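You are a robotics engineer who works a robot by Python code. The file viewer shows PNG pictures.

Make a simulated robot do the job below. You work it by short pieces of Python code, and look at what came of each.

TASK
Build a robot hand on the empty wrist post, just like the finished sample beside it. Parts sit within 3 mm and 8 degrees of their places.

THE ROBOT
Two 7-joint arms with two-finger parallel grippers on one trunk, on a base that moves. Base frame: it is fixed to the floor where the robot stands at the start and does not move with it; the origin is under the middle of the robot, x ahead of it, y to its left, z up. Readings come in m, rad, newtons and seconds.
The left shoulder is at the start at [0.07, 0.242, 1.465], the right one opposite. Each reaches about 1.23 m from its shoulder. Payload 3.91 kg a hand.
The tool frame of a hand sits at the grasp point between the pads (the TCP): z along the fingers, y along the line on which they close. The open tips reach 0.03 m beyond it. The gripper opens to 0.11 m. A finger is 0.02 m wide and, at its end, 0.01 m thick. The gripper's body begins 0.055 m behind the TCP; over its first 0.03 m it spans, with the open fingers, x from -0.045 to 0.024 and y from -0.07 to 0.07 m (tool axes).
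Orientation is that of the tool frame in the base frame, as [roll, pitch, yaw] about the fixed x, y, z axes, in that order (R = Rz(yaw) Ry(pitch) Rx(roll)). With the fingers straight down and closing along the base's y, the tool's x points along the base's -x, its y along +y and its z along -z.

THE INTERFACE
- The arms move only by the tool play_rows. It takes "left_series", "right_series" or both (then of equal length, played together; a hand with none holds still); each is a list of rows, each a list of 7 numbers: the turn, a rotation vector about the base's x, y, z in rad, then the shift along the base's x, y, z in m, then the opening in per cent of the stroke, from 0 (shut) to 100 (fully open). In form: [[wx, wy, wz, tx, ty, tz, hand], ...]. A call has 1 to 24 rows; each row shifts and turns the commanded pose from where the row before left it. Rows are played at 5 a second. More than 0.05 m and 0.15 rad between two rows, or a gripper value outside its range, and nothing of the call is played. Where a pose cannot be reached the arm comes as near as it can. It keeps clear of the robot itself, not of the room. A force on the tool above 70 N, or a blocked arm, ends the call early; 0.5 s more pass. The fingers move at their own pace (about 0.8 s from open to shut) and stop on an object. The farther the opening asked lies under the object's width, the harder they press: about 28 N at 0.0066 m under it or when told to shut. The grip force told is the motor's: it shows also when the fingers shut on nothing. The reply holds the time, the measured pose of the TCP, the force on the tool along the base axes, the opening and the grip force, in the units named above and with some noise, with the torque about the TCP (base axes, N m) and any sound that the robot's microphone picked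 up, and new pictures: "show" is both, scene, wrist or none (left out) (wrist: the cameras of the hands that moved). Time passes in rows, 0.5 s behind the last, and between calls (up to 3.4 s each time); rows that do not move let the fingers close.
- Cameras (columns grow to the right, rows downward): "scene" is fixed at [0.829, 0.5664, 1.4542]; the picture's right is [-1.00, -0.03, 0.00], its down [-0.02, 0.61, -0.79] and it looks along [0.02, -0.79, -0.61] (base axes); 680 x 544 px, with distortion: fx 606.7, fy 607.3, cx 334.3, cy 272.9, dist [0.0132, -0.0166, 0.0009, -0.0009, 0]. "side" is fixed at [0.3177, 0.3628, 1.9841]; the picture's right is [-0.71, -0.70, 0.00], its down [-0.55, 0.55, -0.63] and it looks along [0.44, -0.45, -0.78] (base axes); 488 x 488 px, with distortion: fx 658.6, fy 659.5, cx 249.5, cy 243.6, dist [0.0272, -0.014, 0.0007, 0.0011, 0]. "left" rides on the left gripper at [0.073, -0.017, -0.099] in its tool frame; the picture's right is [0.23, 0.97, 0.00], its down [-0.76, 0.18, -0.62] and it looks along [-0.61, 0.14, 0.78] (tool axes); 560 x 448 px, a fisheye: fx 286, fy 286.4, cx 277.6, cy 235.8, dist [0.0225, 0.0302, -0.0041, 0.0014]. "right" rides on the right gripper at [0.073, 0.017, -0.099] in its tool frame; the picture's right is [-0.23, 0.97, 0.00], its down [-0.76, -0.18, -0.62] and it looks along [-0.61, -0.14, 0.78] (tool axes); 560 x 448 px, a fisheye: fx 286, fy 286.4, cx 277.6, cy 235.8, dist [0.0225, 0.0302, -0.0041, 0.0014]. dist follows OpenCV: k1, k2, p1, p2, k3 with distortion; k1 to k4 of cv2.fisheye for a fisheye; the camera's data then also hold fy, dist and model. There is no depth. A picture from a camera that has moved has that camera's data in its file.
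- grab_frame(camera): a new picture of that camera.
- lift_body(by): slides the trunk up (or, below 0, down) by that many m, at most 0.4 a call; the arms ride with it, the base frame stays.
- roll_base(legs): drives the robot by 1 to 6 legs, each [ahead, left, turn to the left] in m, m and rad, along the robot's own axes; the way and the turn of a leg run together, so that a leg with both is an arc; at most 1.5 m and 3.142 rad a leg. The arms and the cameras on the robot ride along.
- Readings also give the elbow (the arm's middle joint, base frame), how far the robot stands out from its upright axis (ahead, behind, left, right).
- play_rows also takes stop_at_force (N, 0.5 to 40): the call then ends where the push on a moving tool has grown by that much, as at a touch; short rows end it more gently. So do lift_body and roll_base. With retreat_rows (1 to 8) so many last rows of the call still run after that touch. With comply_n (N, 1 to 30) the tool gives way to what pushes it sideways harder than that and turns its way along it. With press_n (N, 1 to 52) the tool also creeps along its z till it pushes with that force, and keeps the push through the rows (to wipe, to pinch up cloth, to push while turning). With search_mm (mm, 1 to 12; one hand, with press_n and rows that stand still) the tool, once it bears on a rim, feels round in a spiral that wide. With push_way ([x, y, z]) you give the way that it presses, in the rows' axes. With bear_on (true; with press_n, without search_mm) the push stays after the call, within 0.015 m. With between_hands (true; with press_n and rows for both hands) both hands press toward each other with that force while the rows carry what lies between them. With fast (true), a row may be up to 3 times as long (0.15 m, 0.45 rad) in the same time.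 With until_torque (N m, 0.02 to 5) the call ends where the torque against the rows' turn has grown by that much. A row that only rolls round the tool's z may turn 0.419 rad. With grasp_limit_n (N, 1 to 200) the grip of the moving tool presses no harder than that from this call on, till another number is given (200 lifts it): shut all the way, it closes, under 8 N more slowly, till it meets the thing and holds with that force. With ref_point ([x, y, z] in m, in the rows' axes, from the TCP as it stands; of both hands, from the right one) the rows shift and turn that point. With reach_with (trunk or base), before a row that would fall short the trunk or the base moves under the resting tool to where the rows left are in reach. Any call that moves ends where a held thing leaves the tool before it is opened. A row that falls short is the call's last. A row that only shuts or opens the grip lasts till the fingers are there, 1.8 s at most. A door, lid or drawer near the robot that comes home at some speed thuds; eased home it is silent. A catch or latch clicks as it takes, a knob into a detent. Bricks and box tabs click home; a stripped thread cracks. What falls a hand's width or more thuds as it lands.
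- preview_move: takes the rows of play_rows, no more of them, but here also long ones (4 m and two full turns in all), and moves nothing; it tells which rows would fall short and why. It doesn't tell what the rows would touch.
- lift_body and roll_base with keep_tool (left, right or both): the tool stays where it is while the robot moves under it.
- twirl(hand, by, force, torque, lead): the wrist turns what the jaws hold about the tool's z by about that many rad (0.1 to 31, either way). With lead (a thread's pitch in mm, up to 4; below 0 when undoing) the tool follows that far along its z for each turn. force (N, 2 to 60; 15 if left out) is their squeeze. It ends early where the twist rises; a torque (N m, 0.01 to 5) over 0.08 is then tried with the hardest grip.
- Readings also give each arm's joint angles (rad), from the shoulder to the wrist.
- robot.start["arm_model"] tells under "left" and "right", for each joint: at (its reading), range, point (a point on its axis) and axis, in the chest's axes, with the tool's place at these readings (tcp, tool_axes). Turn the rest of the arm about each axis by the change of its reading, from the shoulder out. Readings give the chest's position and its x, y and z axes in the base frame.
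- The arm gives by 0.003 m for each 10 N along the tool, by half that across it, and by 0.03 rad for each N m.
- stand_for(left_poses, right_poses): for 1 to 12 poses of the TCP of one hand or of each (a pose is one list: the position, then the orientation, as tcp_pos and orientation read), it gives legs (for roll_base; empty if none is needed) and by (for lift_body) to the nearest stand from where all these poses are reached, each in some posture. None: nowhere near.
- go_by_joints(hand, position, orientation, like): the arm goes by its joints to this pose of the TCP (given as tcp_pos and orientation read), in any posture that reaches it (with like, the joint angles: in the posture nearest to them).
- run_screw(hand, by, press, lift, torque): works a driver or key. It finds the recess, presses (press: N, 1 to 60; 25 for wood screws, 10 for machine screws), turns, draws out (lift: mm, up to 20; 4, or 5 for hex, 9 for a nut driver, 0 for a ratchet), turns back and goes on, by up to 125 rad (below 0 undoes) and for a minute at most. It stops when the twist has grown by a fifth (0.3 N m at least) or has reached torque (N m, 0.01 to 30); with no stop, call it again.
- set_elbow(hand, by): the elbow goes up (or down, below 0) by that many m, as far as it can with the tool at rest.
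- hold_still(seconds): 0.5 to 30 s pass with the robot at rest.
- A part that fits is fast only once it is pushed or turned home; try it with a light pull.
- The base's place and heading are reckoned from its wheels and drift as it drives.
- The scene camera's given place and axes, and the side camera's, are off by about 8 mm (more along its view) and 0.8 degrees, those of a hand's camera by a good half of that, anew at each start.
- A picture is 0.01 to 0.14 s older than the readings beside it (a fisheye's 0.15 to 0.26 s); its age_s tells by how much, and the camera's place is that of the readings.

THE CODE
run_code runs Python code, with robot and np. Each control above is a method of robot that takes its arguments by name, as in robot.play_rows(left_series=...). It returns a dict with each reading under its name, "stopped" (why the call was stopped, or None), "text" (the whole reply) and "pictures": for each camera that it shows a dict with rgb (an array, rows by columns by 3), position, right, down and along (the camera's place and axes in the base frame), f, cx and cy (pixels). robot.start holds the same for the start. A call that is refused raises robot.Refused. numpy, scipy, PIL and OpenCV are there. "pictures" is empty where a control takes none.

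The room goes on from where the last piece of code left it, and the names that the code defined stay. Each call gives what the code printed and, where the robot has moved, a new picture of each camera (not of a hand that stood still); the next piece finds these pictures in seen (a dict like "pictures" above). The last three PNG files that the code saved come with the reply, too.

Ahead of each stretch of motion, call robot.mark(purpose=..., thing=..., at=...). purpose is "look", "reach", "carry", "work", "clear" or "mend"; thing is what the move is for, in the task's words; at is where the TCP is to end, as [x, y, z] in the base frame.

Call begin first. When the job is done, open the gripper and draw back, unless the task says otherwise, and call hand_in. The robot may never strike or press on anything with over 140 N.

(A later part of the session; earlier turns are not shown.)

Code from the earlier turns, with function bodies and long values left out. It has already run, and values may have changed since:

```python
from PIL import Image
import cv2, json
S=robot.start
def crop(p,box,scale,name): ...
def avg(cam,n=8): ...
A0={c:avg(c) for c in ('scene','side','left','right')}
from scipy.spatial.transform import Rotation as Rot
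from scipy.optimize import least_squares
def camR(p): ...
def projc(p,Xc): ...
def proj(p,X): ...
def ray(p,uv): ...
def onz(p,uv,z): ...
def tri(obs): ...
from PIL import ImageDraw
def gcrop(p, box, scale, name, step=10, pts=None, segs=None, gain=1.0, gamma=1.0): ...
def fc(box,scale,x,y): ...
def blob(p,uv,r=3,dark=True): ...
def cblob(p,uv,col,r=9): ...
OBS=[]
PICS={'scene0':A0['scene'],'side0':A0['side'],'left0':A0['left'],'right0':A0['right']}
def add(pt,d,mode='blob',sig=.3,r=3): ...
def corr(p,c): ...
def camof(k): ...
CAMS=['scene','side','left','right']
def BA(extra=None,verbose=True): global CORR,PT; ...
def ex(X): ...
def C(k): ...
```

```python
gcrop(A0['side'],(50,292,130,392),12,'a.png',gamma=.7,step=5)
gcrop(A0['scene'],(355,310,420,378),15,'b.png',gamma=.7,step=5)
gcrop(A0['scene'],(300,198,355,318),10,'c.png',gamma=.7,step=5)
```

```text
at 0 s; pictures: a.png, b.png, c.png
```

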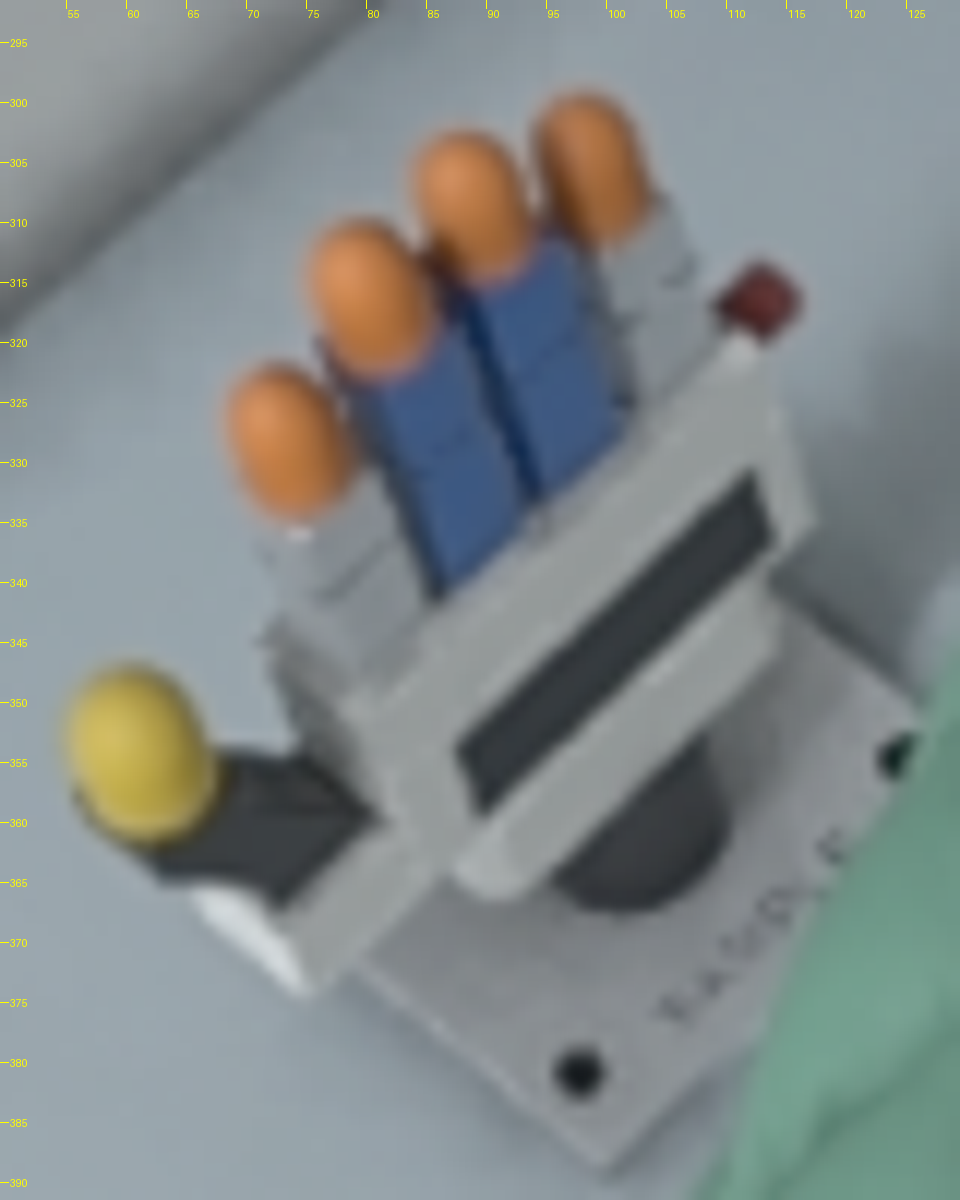

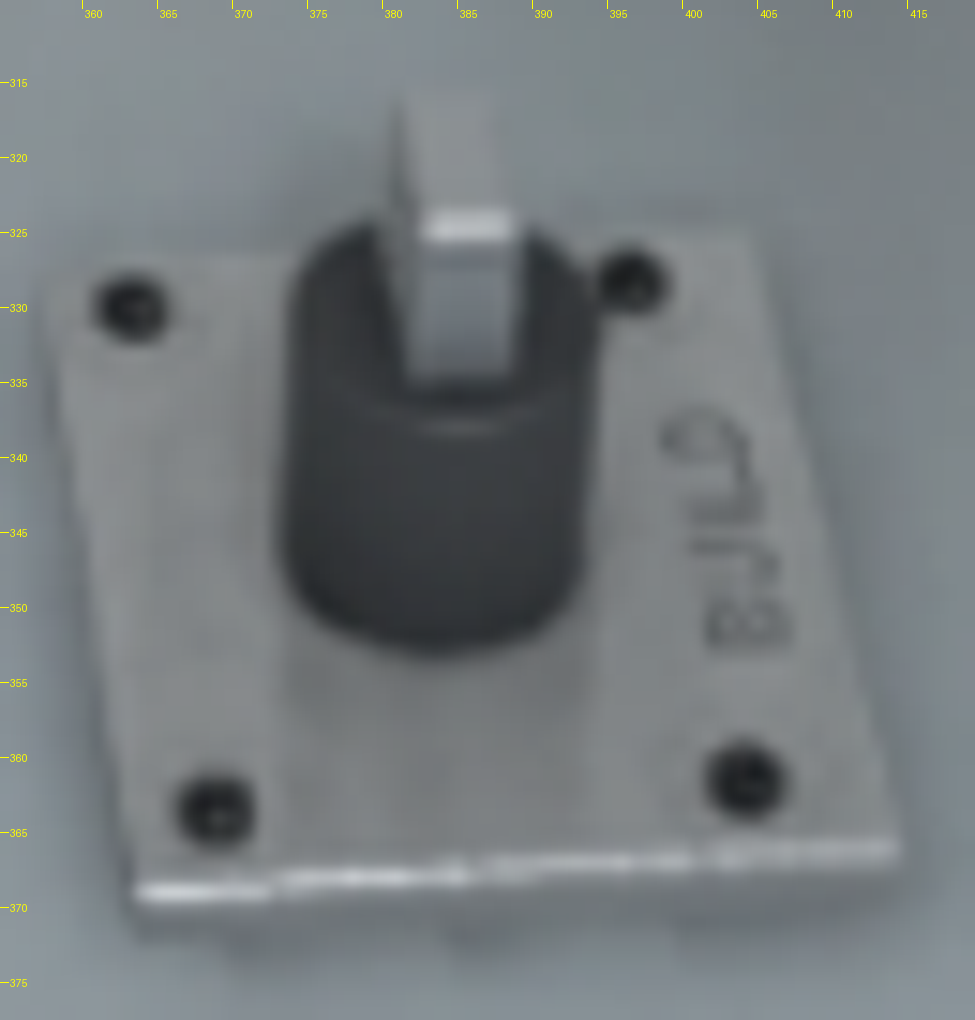

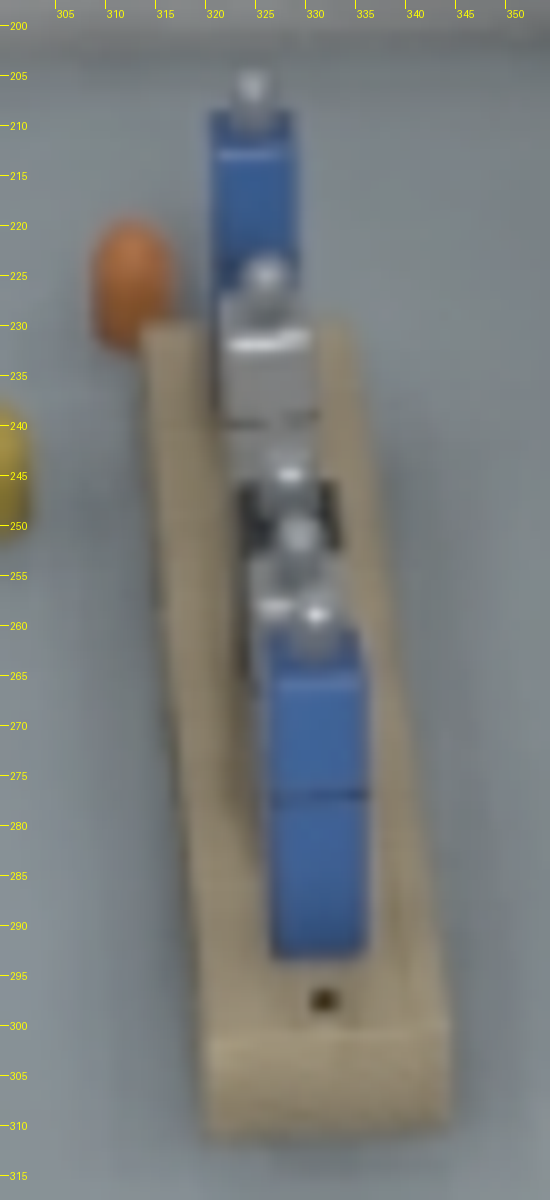

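```python
sc,sd,lf,rt=C('scene0'),C('side0'),C('left0'),C('right0')
psi=np.radians(6.3)
def Rz(a): return Rot.from_euler('z',a).as_matrix()
Bc=np.mean([PT[n] for n in('B1','B2','B3','B4')],0); Sc=(PT['S2']+PT['S4'])/2
Bc[2]=Sc[2]=0
print(Bc,Sc)
def loc(X,c=None,a=None): 
    return Rz(psi if a is None else a).T@(X-(Sc if c is None else c))
def onplane(p,uv,X0,n):
    v=ray(p,uv); return p['position']+v*((X0-p['position'])@n)/(v@n)
ux=Rz(psi)[:,0]
print('sample caps (sphere centres)')
for n,a,b in [('yel',(210,443),(60,352.3)),('o1',(209.3,390),(72.7,326.5)),('o2',(209.3,366.5),(79.7,314.3)),('o3',(210.8,352),(88.2,307)),('o4',(214,348),(98.3,303.7))]:
    X,e=tri([(sc,a),(sd,b)]); print(n,loc(X),e)
X,e=tri([(sd,(112.7,316.6)),(rt,(534.5,254.8))]); print('pin head',loc(X),e)
print('stripe')
for a,b,c in [((112,330.5),(537,245),(252.7,280)),((114,336.3),(532,239.5),(253.3,270)),((87.3,354),(555.5,238.5),(292.5,283.7)),((89.8,359.7),(550.3,232.5),(292,273.4))]:
    X,e=tri([(sd,a),(rt,b),(lf,c)]); print(loc(X),e)
print('face pts on u=-0.012')
for n,uv in dict(topL=(80,351.5),topR=(112.5,321.5),botR=(117.3,335),thumbbot=(75,374.5),thumbtop=(73,368.7),thumbin=(82,360.5),heelL=(92,366.5),heelR=(114.5,346)).items():
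    print(n,loc(onplane(sd,uv,Sc-.012*ux,ux)))
print('finger faces u=-0.007')
for n,uv in dict(b2botL=(86.7,341.5),b2botR=(93,335),b3botL=(95,333),b3botR=(101.3,327.5),g1top=(74.5,336),th_a=(73,367),th_b=(80.5,359.5),th_c=(74.5,354.5),th_d=(63,365)).items():
    print(n,loc(onplane(sd,uv,Sc-.007*ux,ux)))
print('loose palm sockets')
for a,b in [((263.4,206.9),(273,199.1)),((261.4,201.3),(277,193.2)),((259.7,196.1),(280.7,187.3)),((257.8,191),(284.6,181.6))]:
    print(tri([(sc,a),(sd,b)]))
print('palm corners')
for a,b in [((258.7,210.5),(266.2,199.8)),((271,209.5),(275.7,204)),((260.2,234.7),(265.6,216)),((272.7,233),(275.3,220))]:
    print(tri([(sc,a),(sd,b)]))
print('pegs')
f=lambda x,y:fc((215,160),7,x,y)
g=lambda x,y:fc((0,80),6,x,y)
for a,b,c in [((331,259),f(318,812),g(409,652)),((329.3,251),f(401,746),g(314,614)),((328.3,245),f(452,699),g(250,604)),((326,225),f(559,577),g(99,606))]:
    print(tri([(sc,a),(sd,b),(lf,c)]))
print(tri([(sc,(324.8,206)),(sd,f(639,474))]))
print('tenon top',tri([(sc,(385.1,320)),(lf,g(865,327))]))
print('pin head',tri([(sc,(354.6,431)),(lf,(268.3,172.8)),(rt,fc((290,130),5,1218,236))]))
print('pin tip',tri([(sc,fc((170,320),5,967,890)),(lf,(332,181))]))
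```

```text
[ 0.7705 -0.0863  0.    ] [0.9674 0.1258 0.    ]
sample caps (sphere centres)
yel [0.001  0.0694 0.9551] [array([-0.3, -0.3]), array([0. , 0.2])]
o1 [0.0011 0.0299 0.99  ] [array([-0.3, -0.3]), array([0.1, 0.3])]
o2 [0.0014 0.0096 1.0035] [array([-0.4, -0.4]), array([0.1, 0.4])]
o3 [ 0.0009 -0.01    1.0047] [array([0., 0.]), array([-0., -0.])]
o4 [ 0.0008 -0.0305  0.9908] [array([0., 0.]), array([-0., -0.])]
pin head [-0.0006 -0.0496  0.9237] [array([0.1, 0.4]), array([-0.1,  0.4])]
stripe
[-0.0121 -0.0329  0.9073] [array([0.1, 0.4]), array([-0.1,  0.2]), array([-0.1,  0.2])]
[-0.0124 -0.0332  0.8864] [array([0.2, 0.3]), array([-0.1,  0. ]), array([-0. ,  0.4])]
[-0.0114  0.0293  0.9073] [array([-0. , -0.1]), array([-0. , -0.2]), array([0. , 0.1])]
[-0.0123  0.0292  0.8857] [array([0.1, 0.1]), array([-0.,  0.]), array([0. , 0.1])]
face pts on u=-0.012
topL [-0.012   0.0407  0.9327]
topR [-0.012  -0.0396  0.9321]
botR [-0.012  -0.0408  0.8819]
thumbbot [-0.012   0.0662  0.8836]
thumbtop [-0.012   0.0652  0.9045]
thumbin [-0.012   0.0437  0.9037]
heelL [-0.012   0.0301  0.8607]
heelR [-0.012  -0.0279  0.8577]
finger faces u=-0.007
b2botL [-0.007   0.0196  0.934 ]
b2botR [-0.007   0.0037  0.9358]
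b3botL [-0.007  -0.0013  0.9362]
b3botR [-0.007  -0.0168  0.9353]
g1top [-0.007   0.037   0.9766]
th_a [-0.007   0.0619  0.9002]
th_b [-0.007   0.0434  0.9014]
th_c [-0.007   0.0501  0.9296]
th_d [-0.007  0.077  0.93 ]
loose palm sockets
(array([ 0.9831, -0.3733,  0.8917]), [array([-0.1, -0. ]), array([0. , 0.1])])
(array([ 0.9891, -0.3925,  0.8919]), [array([0., 0.]), array([-0., -0.])])
(array([ 0.9949, -0.4109,  0.8924]), [array([-0.1, -0.1]), array([0. , 0.1])])
(array([ 1.001 , -0.4304,  0.8921]), [array([-0.1, -0.1]), array([0. , 0.1])])
palm corners
(array([ 0.9905, -0.3597,  0.8929]), [array([-0.5, -0.4]), array([0.2, 0.5])])
(array([ 0.9689, -0.3673,  0.8905]), [array([-0.3, -0.2]), array([0.1, 0.3])])
(array([ 0.9905, -0.3583,  0.8407]), [array([-0., -0.]), array([0., 0.])])
(array([ 0.9679, -0.3664,  0.8393]), [array([0.2, 0.2]), array([-0.1, -0.2])])
pegs
(array([ 0.8525, -0.1965,  0.9049]), [array([0.3, 0.2]), array([-0.2, -0.3]), array([-0.1, -0.2])])
(array([ 0.8571, -0.2373,  0.8913]), [array([0.1, 0.3]), array([0.1, 0.2]), array([-0.4,  0.5])])
(array([ 0.8603, -0.2628,  0.8865]), [array([-0.2, -0.1]), array([0.1, 0.3]), array([-0.2,  0.2])])
(array([ 0.8664, -0.3163,  0.8912]), [array([-0.2,  0.3]), array([0.2, 0.4]), array([-0.5,  0.5])])
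(array([ 0.8695, -0.3535,  0.9075]), [array([0.2, 0.2]), array([-0.1, -0.3])])
tenon top (array([ 0.7698, -0.0858,  0.878 ]), [array([0.2, 0.2]), array([-0.2,  0.2])])
pin head (array([0.8119, 0.0821, 0.8369]), [array([0.2, 0.4]), array([-0.4,  0.1]), array([0.1, 0.1])])
pin tip (array([0.8019, 0.1755, 0.8375]), [array([0.1, 0.1]), array([-0. ,  0.1])])
at 0 s; pictures: none, as the robot has not moved
```

```python
for n,p,uv in [('back corner',sd,(243,153)),('front corner',sd,(436,261)),('back corner',sc,(168,208)),('front corner',sc,(432,199)),('back edge',sc,(82,540)),('front edge',sc,(572,540)),('r front',rt,(233,148)),('r back',rt,(297,283))]:
    print(n,onz(p,uv,.819))
def Rtool(yaw_x,tilt=0.):
    # fingers down, tool x pointing at azimuth yaw_x; tilt>0 leans the hand toward its +x (camera) side
    x=np.array([np.cos(yaw_x),np.sin(yaw_x),0]);z=np.array([0,0,-1.]);y=np.cross(z,x)
    R=np.c_[x,y,z]
    return R@Rot.from_rotvec([0,-tilt,0]).as_matrix()
def eul(R): return Rot.from_matrix(R).as_euler('xyz')
def pose(r,h): return np.array(r[h+'_tcp_pos']),Rot.from_euler('xyz',r[h+'_orientation']).as_matrix()
LAST=dict(S)
Rp=Rtool(np.radians(107.4)); Rb=Rtool(psi-np.pi/2)
poses=[np.r_[.992,-.402,.882,eul(Rp)],np.r_[.992,-.402,1.0,eul(Rp)],np.r_[.77,-.086,.92,eul(Rb)],np.r_[.77,-.086,1.07,eul(Rb)],np.r_[1.076,-.378,.85,eul(Rtool(np.pi))],np.r_[.87,-.355,.89,eul(Rb)],np.r_[.896,-.412,.85,eul(Rtool(np.radians(200)))]]
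print(robot.stand_for(right_poses=[p.tolist() for p in poses])['text'])
p0,R0=pose(LAST,'right')
def rowto(p0,R0,p1,R1,g): return np.r_[Rot.from_matrix(R1@R0.T).as_rotvec(),p1-p0,g].tolist()
rows=[rowto(p0,R0,np.array([.992,-.402,1.0]),Rp,50),[0,0,0,0,0,-.118,50]]
print(robot.preview_move(right_series=rows))
```

```text
back corner [ 1.1895 -0.4832  0.819 ]
front corner [ 0.6469 -0.5405  0.819 ]
back corner [ 1.1973 -0.4818  0.819 ]
front corner [ 0.6533 -0.5403  0.819 ]
back edge [1.113  0.2266 0.819 ]
front edge [0.5687 0.2076 0.819 ]
r front [ 0.6456 -0.5444  0.819 ]
r back [ 1.0098 -0.5031  0.819 ]
legs: [[0.3, 0.0, 0.0]]
by: 0.0
{'stopped': None, 'text': 'every row is in reach', 'every row is in reach': '', 'pictures': {}}
at 0 s; pictures: scene, side
```

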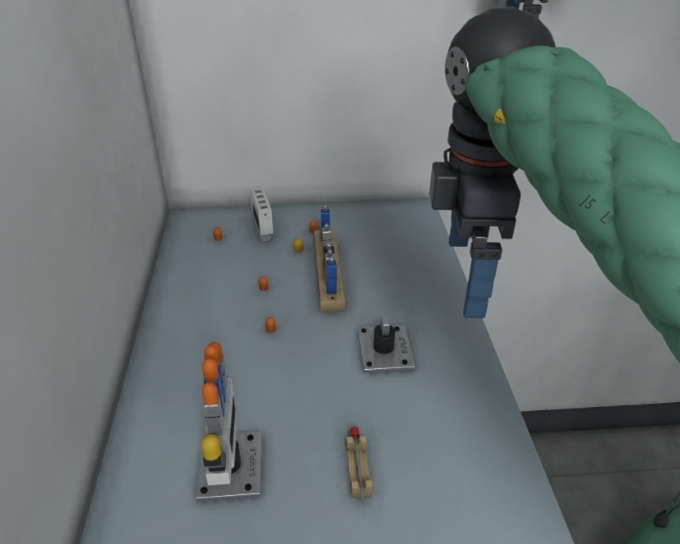

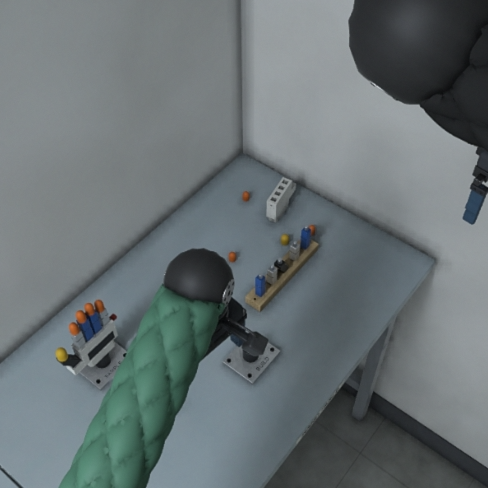

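```python
for pos,R in [((1.076,-.378,.855),Rtool(np.radians(186))),((1.076,-.378,.855),Rtool(np.radians(186),.3)),((.97,-.23,.855),Rb),((.896,-.412,.855),Rtool(np.radians(220)))]:
    print(robot.preview_move(right_series=[rowto(p0,R0,np.array(pos)+[0,0,.12],R,50),[0,0,0,0,0,-.12,50]])['text'])
rows=[rowto(p0,R0,np.array([.992,-.402,1.0]),Rp,50),[0,0,0,0,0,-.118,50],[0,0,0,0,0,.12,50],[0,0,np.radians(168.9),-.222,.316,0,50],[0,0,0,0,0,-.08,50]]
print(robot.preview_move(right_series=rows)['text'])
AM=S['arm_model']
def fk(h,q,r=None):
    r=r or LAST; m=AM[h]; T=np.eye(4); pts=[]
    for i in range(7):
        a=np.array(m['axis'][i]);a/=np.linalg.norm(a);p=np.array(m['point'][i])
        pts.append((T@np.r_[p,1])[:3])
        Ti=np.eye(4);Ti[:3,:3]=Rot.from_rotvec(a*(q[i]-m['at'][i])).as_matrix();Ti[:3,3]=p-Ti[:3,:3]@p
        T=T@Ti
    pts.append((T@np.r_[m['tcp'],1])[:3])
    Cx=np.array(r['chest axes']).T
    return np.array(pts)@Cx.T+r['chest position'], Cx@T[:3,:3]@np.array(m['tool_axes']).T
print(fk('right',S['right_joint angles'])); print(fk('left',S['left_joint angles']))
def wallgap(X): return (X[1]-(-.503+(X[0]-1.01)*.110))*.994
```

```text
right hand would fall short: row 1, 2 (row 1: the arm is stretched; short by 0.015 m and 0.0 rad; the last pose is in reach with the trunk moved by -0.2 m; with reach_with the robot looks for a place from which the rows are in reach)
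right hand would fall short: row 2 (row 2: the arm is stretched; short by 0.018 m and 0.0 rad; the last pose is in reach with the trunk moved by -0.05 m; with reach_with the robot looks for a place from which the rows are in reach)
every row is in reach
every row is in reach
right hand would fall short: row 4, 5 (row 4: joint 2, 3 at its end (1 is at the shoulder); short by 0.184 m and 1.396 rad; another posture of the arm reaches the last pose; with reach_with the robot looks for a place from which the rows are in reach)
(array([[ 0.0694, -0.1557,  1.4653],
       [ 0.0694, -0.2423,  1.4653],
       [ 0.1992, -0.1776,  1.5381],
       [ 0.5237, -0.052 ,  1.6917],
       [ 0.5572, -0.1808,  1.5958],
       [ 0.5501, -0.4467,  1.3849],
       [ 0.5505, -0.4467,  1.3299],
       [ 0.5518, -0.4466,  1.1949]]), array([[-1.    , -0.0014,  0.0091],
       [-0.0013,  1.    ,  0.0002],
       [-0.0091,  0.0002, -1.    ]]))
(array([[0.0694, 0.1561, 1.4653],
       [0.0694, 0.2427, 1.4652],
       [0.1832, 0.332 , 1.3919],
       [0.4725, 0.512 , 1.2227],
       [0.5643, 0.3772, 1.2403],
       [0.6903, 0.0698, 1.3099],
       [0.6908, 0.0699, 1.2548],
       [0.6918, 0.07  , 1.1198]]), array([[-1.    ,  0.0001,  0.0082],
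       [ 0.    ,  1.    ,  0.0012],
       [-0.0082,  0.0012, -1.    ]]))
at 0 s; pictures: scene, side
```

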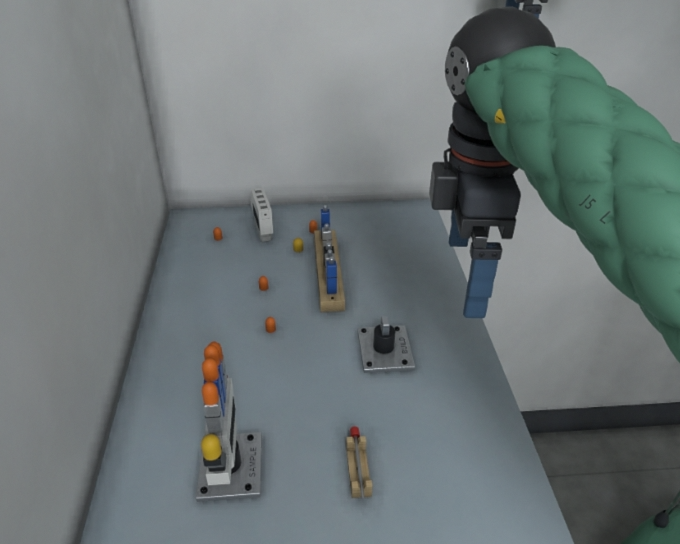

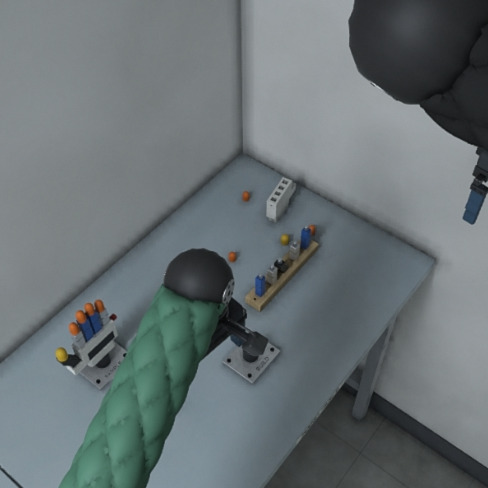

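```python
def fkt(h,q,r=None):
    pts,R=fk(h,q,r); return pts,R
def ik(h,p,R,q0,sw=None,r=None,w=0.):
    rg=np.array(AM[h]['range'])
    def f(q):
        pts,Rr=fk(h,q,r); e=np.r_[pts[-1]-(p+[-.012,0,.006]),.3*Rot.from_matrix(Rr@R.T).as_rotvec(),w*(q-q0)]
        if sw is not None:
            d=(swivel(pts)-sw+np.pi)%(2*np.pi)-np.pi; e=np.r_[e,.1*d]
        return e
    s=least_squares(f,np.clip(q0,rg[:,0]+1e-4,rg[:,1]-1e-4),bounds=(rg[:,0],rg[:,1]),max_nfev=60)
    return s.x,np.linalg.norm(s.fun)
def swivel(pts):
    a=pts[5]-pts[1];a/=np.linalg.norm(a);e=pts[3]-pts[1];e-=a*(a@e)
    dn=np.array([0,0,-1.]);dn-=a*(a@dn);dn/=np.linalg.norm(dn);rt_=np.cross(dn,a) # to the right
    return np.arctan2(e@rt_,e@dn)
print('start swivel',np.degrees(swivel(fk('right',S['right_joint angles'])[0])))
rng=np.random.default_rng(0)
for nm,p,R in [('palm pre',np.array([.992,-.402,.97]),Rp),('post',np.array([.77,-.086,.95]),Rb),('rack',np.array([.87,-.355,.9]),Rb)]:
    print(nm)
    for sw in range(-150,181,30):
        sols=[]
        for sg in (1,-1):
            q0=np.array([1.,.2,-np.radians(sw),1.,sg*1.,sg*-1.2,0.])
            for t in range(3):
                q,e=ik('right',p,R,q0+(rng.normal(size=7)*.8 if t else 0),np.radians(sw))
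                if e<1e-3:
                    if not any(np.abs(q-s).max()<.05 for s in sols): sols.append(q)
                    break
        for q in sols:
            pts,_=fk('right',q); print('  ',sw,np.round(q,2),'elbow',np.round(pts[3],2),'gap %.3f'%wallgap(pts[3]))
```

```text
start swivel -128.03017445649087
palm pre
   -120 [ 1.48 -0.19  2.15  0.89 -1.91 -1.06  0.64] elbow [ 0.6  -0.17  1.4 ] gap 0.376
   -90 [ 1.28 -0.26  1.63  0.89 -1.43 -1.29  0.61] elbow [ 0.58 -0.14  1.31] gap 0.408
   -60 [ 1.06 -0.21  1.1   0.89 -0.97 -1.51  0.7 ] elbow [ 0.55 -0.16  1.22] gap 0.392
   -30 [ 0.9  -0.07  0.59  0.89 -0.5  -1.66  0.87] elbow [ 0.51 -0.22  1.15] gap 0.332
   0 [ 0.83  0.13  0.12  0.89 -0.   -1.72  1.09] elbow [ 0.49 -0.32  1.13] gap 0.243
   30 [ 0.85  0.34 -0.37  0.89  0.5  -1.66  1.32] elbow [ 0.48 -0.41  1.15] gap 0.150
   30 [ 0.85  0.34 -0.37  0.89 -2.64  1.66 -1.82] elbow [ 0.48 -0.41  1.15] gap 0.150
   60 [ 0.99  0.51 -0.9   0.89  0.97 -1.51  1.49] elbow [ 0.49 -0.48  1.22] gap 0.078
   60 [ 0.99  0.51 -0.9   0.89 -2.17  1.51 -1.65] elbow [ 0.49 -0.48  1.22] gap 0.078
   90 [ 1.23  0.59 -1.51  0.89  1.43 -1.29  1.58] elbow [ 0.51 -0.51  1.31] gap 0.045
   90 [ 1.23  0.59 -1.51  0.89 -1.71  1.29 -1.57] elbow [ 0.51 -0.51  1.31] gap 0.046
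   120 [ 1.47  0.54 -2.12  0.89  1.91 -1.06  1.55] elbow [ 0.55 -0.49  1.4 ] gap 0.062
   120 [ 1.47  0.54 -2.12  0.89 -1.23  1.06 -1.59] elbow [ 0.55 -0.49  1.4 ] gap 0.062
post
   0 [ 0.37 -0.08 -0.21  1.61 -0.   -1.99 -1.46] elbow [ 0.3  -0.19  0.98] gap 0.389
   30 [ 0.51  0.25 -0.6   1.61  0.5  -1.89 -1.05] elbow [ 0.36 -0.36  1.02] gap 0.218
   30 [ 0.51  0.25 -0.6   1.61 -2.64  1.89  2.09] elbow [ 0.36 -0.36  1.02] gap 0.218
   60 [ 0.8   0.49 -1.09  1.61  0.91 -1.64 -0.75] elbow [ 0.44 -0.47  1.14] gap 0.097
   60 [ 0.8   0.49 -1.09  1.61 -2.23  1.64  2.39] elbow [ 0.44 -0.47  1.14] gap 0.097
   90 [ 1.21  0.56 -1.68  1.61  1.24 -1.29 -0.57] elbow [ 0.52 -0.5   1.29] gap 0.059
   90 [ 1.21  0.56 -1.68  1.61 -1.9   1.29  2.57] elbow [ 0.52 -0.5   1.29] gap 0.059
   120 [ 1.59  0.42 -2.24  1.61  1.56 -0.91 -0.5 ] elbow [ 0.58 -0.44  1.45] gap 0.113
   120 [ 1.59  0.42 -2.24  1.61 -1.58  0.91  2.65] elbow [ 0.58 -0.44  1.45] gap 0.113
rack
   -120 [ 1.48 -0.38  2.2   1.28  1.45  0.91  0.57] elbow [ 0.58 -0.07  1.4 ] gap 0.478
   -30 [ 0.62 -0.21  0.56  1.28 -0.48 -1.73 -2.14] elbow [ 0.4  -0.15  1.05] gap 0.419
   0 [ 0.52  0.07  0.12  1.28 -0.   -1.81 -1.82] elbow [ 0.37 -0.29  1.02] gap 0.287
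   30 [ 0.55  0.37 -0.31  1.28  0.48 -1.73 -1.5 ] elbow [ 0.36 -0.43  1.05] gap 0.147
   30 [ 0.55  0.37 -0.31  1.28 -2.66  1.73  1.64] elbow [ 0.36 -0.43  1.05] gap 0.147
   60 [ 0.73  0.62 -0.83  1.28  0.91 -1.52 -1.25] elbow [ 0.39 -0.53  1.14] gap 0.036
   60 [ 0.73  0.62 -0.83  1.28 -2.24  1.52  1.89] elbow [ 0.39 -0.53  1.14] gap 0.036
   90 [ 1.09  0.74 -1.49  1.28  1.29 -1.23 -1.1 ] elbow [ 0.45 -0.58  1.27] gap -0.015
   90 [ 1.09  0.74 -1.49  1.28 -1.85  1.23  2.04] elbow [ 0.45 -0.58  1.27] gap -0.015
   120 [ 1.47  0.66 -2.17  1.28  1.69 -0.91 -1.08] elbow [ 0.51 -0.55  1.4 ] gap 0.007
   120 [ 1.47  0.66 -2.17  1.28 -1.45  0.91  2.07] elbow [ 0.51 -0.55  1.4 ] gap 0.007
at 0 s; pictures: none, as the robot has not moved
```

```python
GP=np.array([[x,y,z] for x in(-.045,.03) for y in(-.075,.075) for z in(-.055,-.12)]+[[x,y,.03] for x in(-.01,.01) for y in(-.066,.066)]+[[x,y,z] for x in (.11,) for y in(-.02,.05) for z in(-.07,-.14)])
qs=np.array(S['right_joint angles'])
for tp,yaw,sw in [((.93,-.33,1.05),140,15),((.90,-.30,1.06),150,15),((.96,-.36,1.03),120,15),((.86,-.28,1.06),180,15)]:
    tp=np.array(tp);R=Rtool(np.radians(yaw))
    q1,e=ik('right',tp,R,np.array([.85,.2,-.2,1.,.3,-1.7,.8]),np.radians(sw))
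    print(tp,np.round(q1,2),e)
    for t in np.linspace(0,1,11):
        pts,Rr=fk('right',qs+(q1-qs)*t); G=pts[-1]+GP@Rr.T
        print('  t%.1f'%t,'tcp',np.round(pts[-1],2),'z',np.round(Rr[:,2],2),'elb',np.round(pts[3],2),'gaps grip %.3f wrist %.3f'%(min(wallgap(g) for g in G),wallgap(pts[5])))
```

```text
[ 0.93 -0.33  1.05] [ 0.71  0.22 -0.14  1.27  0.27 -1.96  0.77] 2.5014150846231148e-12
  t0.0 tcp [ 0.55 -0.45  1.19] z [ 0.01  0.   -1.  ] elb [ 0.52 -0.05  1.69] gaps grip 0.027 wrist 0.106
  t0.1 tcp [ 0.59 -0.56  1.23] z [ 0.18 -0.11 -0.98] elb [ 0.56 -0.09  1.64] gaps grip -0.088 wrist 0.017
  t0.2 tcp [ 0.62 -0.66  1.29] z [ 0.33 -0.26 -0.91] elb [ 0.59 -0.12  1.58] gaps grip -0.178 wrist -0.056
  t0.3 tcp [ 0.65 -0.74  1.36] z [ 0.46 -0.4  -0.79] elb [ 0.6  -0.16  1.52] gaps grip -0.248 wrist -0.106
  t0.4 tcp [ 0.7  -0.77  1.45] z [ 0.58 -0.48 -0.66] elb [ 0.61 -0.19  1.45] gaps grip -0.286 wrist -0.128
  t0.5 tcp [ 0.77 -0.75  1.51] z [ 0.68 -0.47 -0.56] elb [ 0.61 -0.22  1.39] gaps grip -0.281 wrist -0.121
  t0.6 tcp [ 0.85 -0.69  1.54] z [ 0.75 -0.37 -0.54] elb [ 0.59 -0.25  1.32] gaps grip -0.233 wrist -0.086
  t0.7 tcp [ 0.92 -0.6   1.5 ] z [ 0.75 -0.23 -0.62] elb [ 0.57 -0.28  1.26] gaps grip -0.154 wrist -0.031
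  t0.8 tcp [ 0.97 -0.5   1.39] z [ 0.62 -0.1  -0.78] elb [ 0.54 -0.3   1.2 ] gaps grip -0.067 wrist 0.039
  t0.9 tcp [ 0.98 -0.4   1.24] z [ 0.37 -0.01 -0.93] elb [ 0.49 -0.33  1.14] gaps grip 0.021 wrist 0.113
  t1.0 tcp [ 0.92 -0.33  1.06] z [-0. -0. -1.] elb [ 0.44 -0.35  1.09] gaps grip 0.098 wrist 0.182
[ 0.9  -0.3   1.06] [ 0.66  0.22 -0.17  1.39  0.31 -2.01  0.66] 0.004241900815788016
  t0.0 tcp [ 0.55 -0.45  1.19] z [ 0.01  0.   -1.  ] elb [ 0.52 -0.05  1.69] gaps grip 0.027 wrist 0.106
  t0.1 tcp [ 0.58 -0.56  1.23] z [ 0.17 -0.11 -0.98] elb [ 0.56 -0.09  1.64] gaps grip -0.087 wrist 0.017
  t0.2 tcp [ 0.61 -0.66  1.28] z [ 0.32 -0.27 -0.91] elb [ 0.59 -0.13  1.58] gaps grip -0.176 wrist -0.055
  t0.3 tcp [ 0.63 -0.74  1.36] z [ 0.45 -0.41 -0.79] elb [ 0.6  -0.16  1.51] gaps grip -0.247 wrist -0.103
  t0.4 tcp [ 0.68 -0.77  1.45] z [ 0.57 -0.5  -0.66] elb [ 0.61 -0.19  1.44] gaps grip -0.285 wrist -0.123
  t0.5 tcp [ 0.74 -0.75  1.51] z [ 0.68 -0.49 -0.55] elb [ 0.6  -0.22  1.38] gaps grip -0.280 wrist -0.114
  t0.6 tcp [ 0.82 -0.69  1.54] z [ 0.75 -0.39 -0.53] elb [ 0.59 -0.25  1.31] gaps grip -0.230 wrist -0.077
  t0.7 tcp [ 0.9 -0.6  1.5] z [ 0.76 -0.24 -0.6 ] elb [ 0.56 -0.28  1.24] gaps grip -0.144 wrist -0.018
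  t0.8 tcp [ 0.95 -0.49  1.4 ] z [ 0.64 -0.1  -0.76] elb [ 0.53 -0.3   1.18] gaps grip -0.052 wrist 0.056
  t0.9 tcp [ 0.95 -0.38  1.25] z [ 0.38 -0.01 -0.92] elb [ 0.48 -0.33  1.12] gaps grip 0.043 wrist 0.137
  t1.0 tcp [ 0.89 -0.3   1.06] z [ 0.01  0.   -1.  ] elb [ 0.42 -0.35  1.07] gaps grip 0.128 wrist 0.215
[ 0.96 -0.36  1.03] [ 0.76  0.23 -0.13  1.13  0.27 -1.88  1.07] 6.28996340856998e-09
  t0.0 tcp [ 0.55 -0.45  1.19] z [ 0.01  0.   -1.  ] elb [ 0.52 -0.05  1.69] gaps grip 0.027 wrist 0.106
  t0.1 tcp [ 0.6  -0.56  1.23] z [ 0.19 -0.12 -0.97] elb [ 0.56 -0.09  1.64] gaps grip -0.090 wrist 0.015
  t0.2 tcp [ 0.64 -0.66  1.29] z [ 0.35 -0.27 -0.9 ] elb [ 0.58 -0.13  1.59] gaps grip -0.182 wrist -0.060
  t0.3 tcp [ 0.68 -0.74  1.38] z [ 0.48 -0.41 -0.78] elb [ 0.6  -0.16  1.53] gaps grip -0.252 wrist -0.111
  t0.4 tcp [ 0.73 -0.77  1.46] z [ 0.6  -0.48 -0.65] elb [ 0.61 -0.19  1.47] gaps grip -0.289 wrist -0.134
  t0.5 tcp [ 0.8  -0.76  1.52] z [ 0.7  -0.46 -0.55] elb [ 0.61 -0.23  1.4 ] gaps grip -0.282 wrist -0.127
  t0.6 tcp [ 0.88 -0.7   1.54] z [ 0.76 -0.36 -0.54] elb [ 0.6  -0.25  1.34] gaps grip -0.232 wrist -0.093
  t0.7 tcp [ 0.96 -0.61  1.5 ] z [ 0.75 -0.22 -0.63] elb [ 0.58 -0.28  1.28] gaps grip -0.156 wrist -0.039
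  t0.8 tcp [ 1.01 -0.51  1.39] z [ 0.62 -0.09 -0.78] elb [ 0.55 -0.31  1.22] gaps grip -0.073 wrist 0.026
  t0.9 tcp [ 1.01 -0.42  1.22] z [ 0.36 -0.01 -0.93] elb [ 0.51 -0.33  1.16] gaps grip 0.009 wrist 0.092
  t1.0 tcp [ 0.95 -0.36  1.04] z [-0. -0. -1.] elb [ 0.46 -0.36  1.11] gaps grip 0.078 wrist 0.149
[ 0.86 -0.28  1.06] [ 0.6   0.27 -0.24  1.52  0.4  -2.01  0.24] 0.016614210786332635
  t0.0 tcp [ 0.55 -0.45  1.19] z [ 0.01  0.   -1.  ] elb [ 0.52 -0.05  1.69] gaps grip 0.027 wrist 0.106
  t0.1 tcp [ 0.57 -0.56  1.22] z [ 0.17 -0.12 -0.98] elb [ 0.56 -0.09  1.63] gaps grip -0.090 wrist 0.015
  t0.2 tcp [ 0.59 -0.67  1.28] z [ 0.31 -0.29 -0.9 ] elb [ 0.59 -0.13  1.57] gaps grip -0.182 wrist -0.057
  t0.3 tcp [ 0.61 -0.75  1.36] z [ 0.44 -0.46 -0.78] elb [ 0.61 -0.17  1.5 ] gaps grip -0.259 wrist -0.105
  t0.4 tcp [ 0.64 -0.78  1.45] z [ 0.56 -0.55 -0.62] elb [ 0.61 -0.2   1.43] gaps grip -0.300 wrist -0.123
  t0.5 tcp [ 0.71 -0.77  1.53] z [ 0.68 -0.55 -0.49] elb [ 0.6  -0.24  1.36] gaps grip -0.294 wrist -0.111
  t0.6 tcp [ 0.79 -0.7   1.56] z [ 0.77 -0.44 -0.46] elb [ 0.58 -0.27  1.29] gaps grip -0.241 wrist -0.071
  t0.7 tcp [ 0.87 -0.6   1.52] z [ 0.8  -0.28 -0.54] elb [ 0.55 -0.3   1.22] gaps grip -0.149 wrist -0.008
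  t0.8 tcp [ 0.92 -0.48  1.42] z [ 0.69 -0.11 -0.71] elb [ 0.51 -0.32  1.16] gaps grip -0.036 wrist 0.071
  t0.9 tcp [ 0.92 -0.37  1.25] z [ 0.43 -0.   -0.9 ] elb [ 0.46 -0.35  1.1 ] gaps grip 0.068 wrist 0.156
  t1.0 tcp [ 0.85 -0.28  1.06] z [ 0.03  0.01 -1.  ] elb [ 0.4  -0.38  1.05] gaps grip 0.158 wrist 0.237
at 0 s; pictures: none, as the robot has not moved
```

```python
from scipy.interpolate import CubicSpline, PchipInterpolator
from scipy.special import comb
def bez(P,t):
    P=np.array(P,float);n=len(P)-1
    return sum(comb(n,i)*((1-t)**(n-i)*t**i)[:,None]*P[i] for i in range(n+1))
GRIP={'left':100.,'right':100.}
def mkpath(h,ctrl,R1=None,g=None,vmax=.04,wmax=.13,rot=(0,1),gw=(0,1),start=None,rv=None,nmin=2,ease=(1,1)):
    p0,R0=start or pose(LAST,h); R1=R0 if R1 is None else R1
    g0=GRIP[h]; g=g0 if g is None else g
    if rv is None: rv=Rot.from_matrix(R1@R0.T).as_rotvec()
    else: # unwrap toward given z turn
        r0=Rot.from_matrix(R1@R0.T).as_rotvec(); a=np.linalg.norm(r0)
        alt=r0*(a-2*np.pi)/a; rv=r0 if abs(r0[2]-rv)<abs(alt[2]-rv) else alt
    t=np.linspace(0,1,600); P=bez([p0]+[np.array(c,float) for c in ctrl],t)
    s=np.r_[0,np.cumsum(np.linalg.norm(np.diff(P,axis=0),axis=1))]; L=s[-1]; s=s/L if L>1e-9 else t
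    def win(w):
        x=np.clip((s-w[0])/(w[1]-w[0]),0,1); return x if w==(0,1) else .5*x+.5*(x*x*(3-2*x))
    fr=win(rot); fg=np.clip((s-gw[0])/(gw[1]-gw[0]),0,1)
    cost=np.r_[0,np.cumsum(np.maximum(np.linalg.norm(np.diff(P,axis=0),axis=1)/vmax,np.diff(fr)*np.linalg.norm(rv)/wmax))+1e-9*np.arange(1,600)]
    n=max(nmin,int(np.ceil(cost[-1])))
    while True:
        w=np.ones(n)
        if n>=3:
            if ease[0]: w[0]=.45
            if ease[1]: w[-1]=.35; w[-2]=.75 if n>3 else 1
        if cost[-1]/w.sum()<=1.0001: break
        n+=1
    c=np.r_[0,np.cumsum(w)]/w.sum()*cost[-1]
    Pk=np.c_[[np.interp(c,cost,P[:,i]) for i in range(3)]].T; fk_=np.interp(c,cost,fr); gk=g0+(g-g0)*np.interp(c,cost,fg)
    return [np.r_[rv*(fk_[i+1]-fk_[i]),Pk[i+1]-Pk[i],np.clip(gk[i+1],0,100)].tolist() for i in range(n)]
def rep(r,h='right'):
    p,R=pose(r,h); 
    print(h,'t',r['time_s'],'stopped',r['stopped'],'tcp',p,'xaz %.2f'%np.degrees(np.arctan2(R[1,0],R[0,0])),'z',R[:,2],'F',r[h+'_wrist_force'],'M',r[h+'_moment'],'gap',r[h+'_finger_gap'],'gf',r[h+'_grip_force'])
    print('   q',r[h+'_joint angles'],'elbow',r[h+'_elbow'],'wallgap %.3f'%wallgap(r[h+'_elbow']),'chest',r['chest position'])
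    ks=set(S.keys())
    for k in r:
        if k not in ks: print('   +',k,':',r[k])
def play(h,rows,**kw):
    global LAST
    for i in range(0,len(rows),24):
        r=robot.play_rows(**{h+'_series':rows[i:i+24]},**kw); LAST=r; GRIP[h]=rows[min(i+23,len(rows)-1)][6]
        rep(r,h)
        if r['stopped']: break
    return r
def prev(h,rows): 
    t=robot.preview_move(**{h+'_series':rows[:24]})['text']; print(len(rows),'rows:',t); return t=='every row is in reach'
def snap(key,n=6):
    PICS[key]=avg(camof(key),n); PICS[key]['tool']=pose(LAST,camof(key)) if camof(key) in('left','right') else None
    return PICS[key]
tgt=np.array([.992,-.402,.955])
rows=mkpath('right',[(.72,-.385,1.13),(.96,-.385,1.06),tgt],Rp,50)
if prev('right',rows):
    robot.mark(purpose='reach',thing='palm',at=tgt.tolist())
    play('right',rows)
    snap('right1')
```

```text
15 rows: every row is in reach
right t 4.0 stopped None tcp [ 0.9927 -0.4029  0.9534] xaz 107.43 z [-0.0041 -0.0023 -1.    ] F [-0.5, 1.1, -0.3] M [0.01, -0.03, 0.03] gap 0.0547 gf 0.0
   q [1.482, -0.183, 2.173, 0.876, -1.925, -1.04, 0.641] elbow [0.6047, -0.1729, 1.3955] wallgap 0.372 chest [0.0183, 0.0013, 1.4622]
   + right joints allow a turn about the tool's z of : [2.269, -3.665]
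at 4 s; pictures: scene, right, side
```

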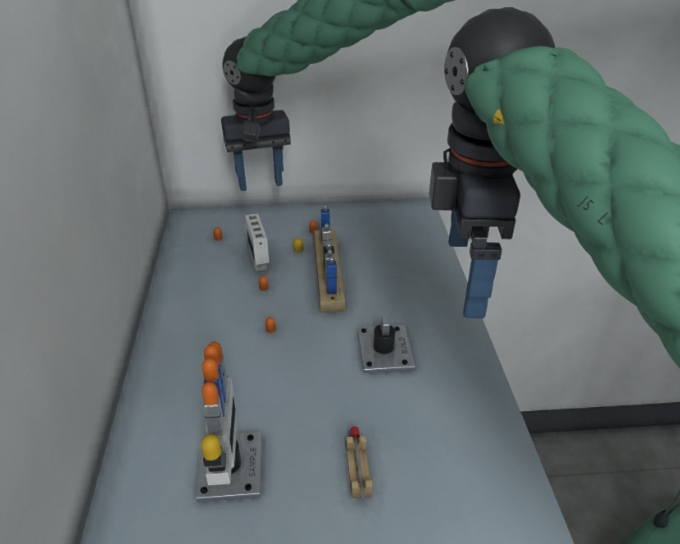

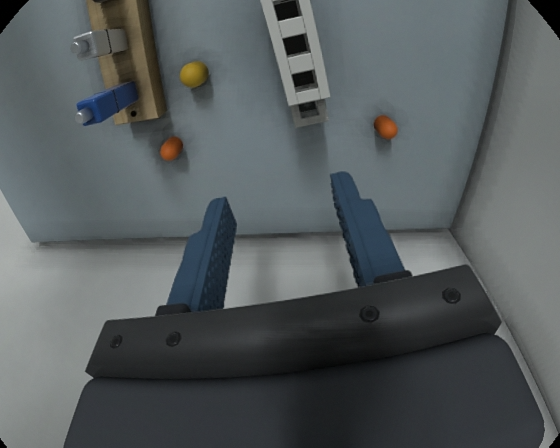

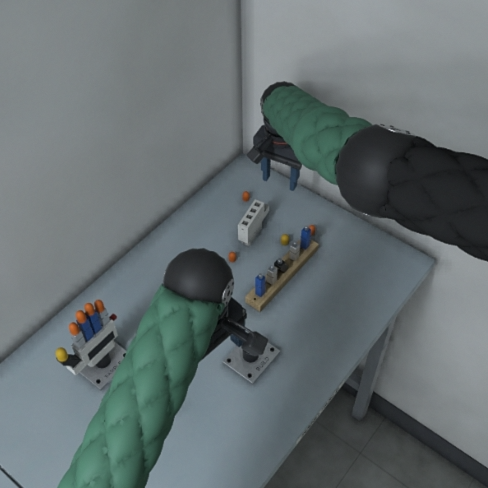

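```python
print(LAST['text'])
snap('scene1');snap('side1')
gcrop(PICS['scene1'],(235,205,285,280),14,'a.png',gamma=.8,step=5)
gcrop(PICS['side1'],(228,190,278,250),17,'b.png',gamma=.8,step=5)
gcrop(PICS['right1'],(60,0,410,180),4,'c.png',gamma=.8,step=20)
for k in('scene','side'):
    d=np.abs(PICS[k+'1']['rgb'].astype(float)-seen[k]['rgb']).mean(2) if 'seen' in globals() else 0
    print(k,np.max(cv2.blur(d,(5,5))))
for n,uv in [('CY',(297.8,244.8)),('C1',(217.3,233.3)),('C2',(263.2,283)),('C4',(270,324.3))]:
    print(n,cblob(PICS['scene0'],uv,None),cblob(PICS['scene1'],uv,None))
```

```text
time_s: 4.0
left_tcp_pos: [0.7035, 0.0697, 1.112]
left_orientation: [-3.14, -0.002, 3.141]
left_wrist_force: [0.0, -0.2, -0.4]
left_moment: [0.0, -0.02, 0.01]
left_finger_gap: 0.1101
left_grip_force: 0.1
left_joint angles: [1.0, 0.586, -1.161, 1.915, 1.138, -1.777, 1.183]
left_elbow: [0.4732, 0.514, 1.2231]
right_tcp_pos: [0.9927, -0.4029, 0.9534]
right_orientation: [-3.137, 0.001, 1.875]
right_wrist_force: [-0.5, 1.1, -0.3]
right_moment: [0.01, -0.03, 0.03]
right_finger_gap: 0.0547
right_grip_force: 0.0
right_joint angles: [1.482, -0.183, 2.173, 0.876, -1.925, -1.04, 0.641]
right_elbow: [0.6047, -0.1729, 1.3955]
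right joints allow a turn about the tool's z of: [2.269, -3.665]
trunk travel left (down, up): [-0.91, 0.03]
robot x, y, heading: [-0.002, -0.0032, -0.001]
stands out: [1.062, 0.27, 0.604, 0.468]
chest position: [0.0183, 0.0013, 1.4622]
chest axes: [[0.9999, -0.0001, -0.0118], [0.0001, 1.0, -0.0007], [0.0118, 0.0007, 0.9999]]
scene 1.0933333333333348
side 1.1066666666666667
CY [297.7346 244.6646] [297.7276 244.6712]
C1 [217.3143 233.5421] [217.3079 233.5501]
C2 [263.0437 283.0032] [263.032  282.9029]
C4 [270.0457 324.5272] [270.0479 324.5377]
at 4 s; pictures: a.png, b.png, c.png
```

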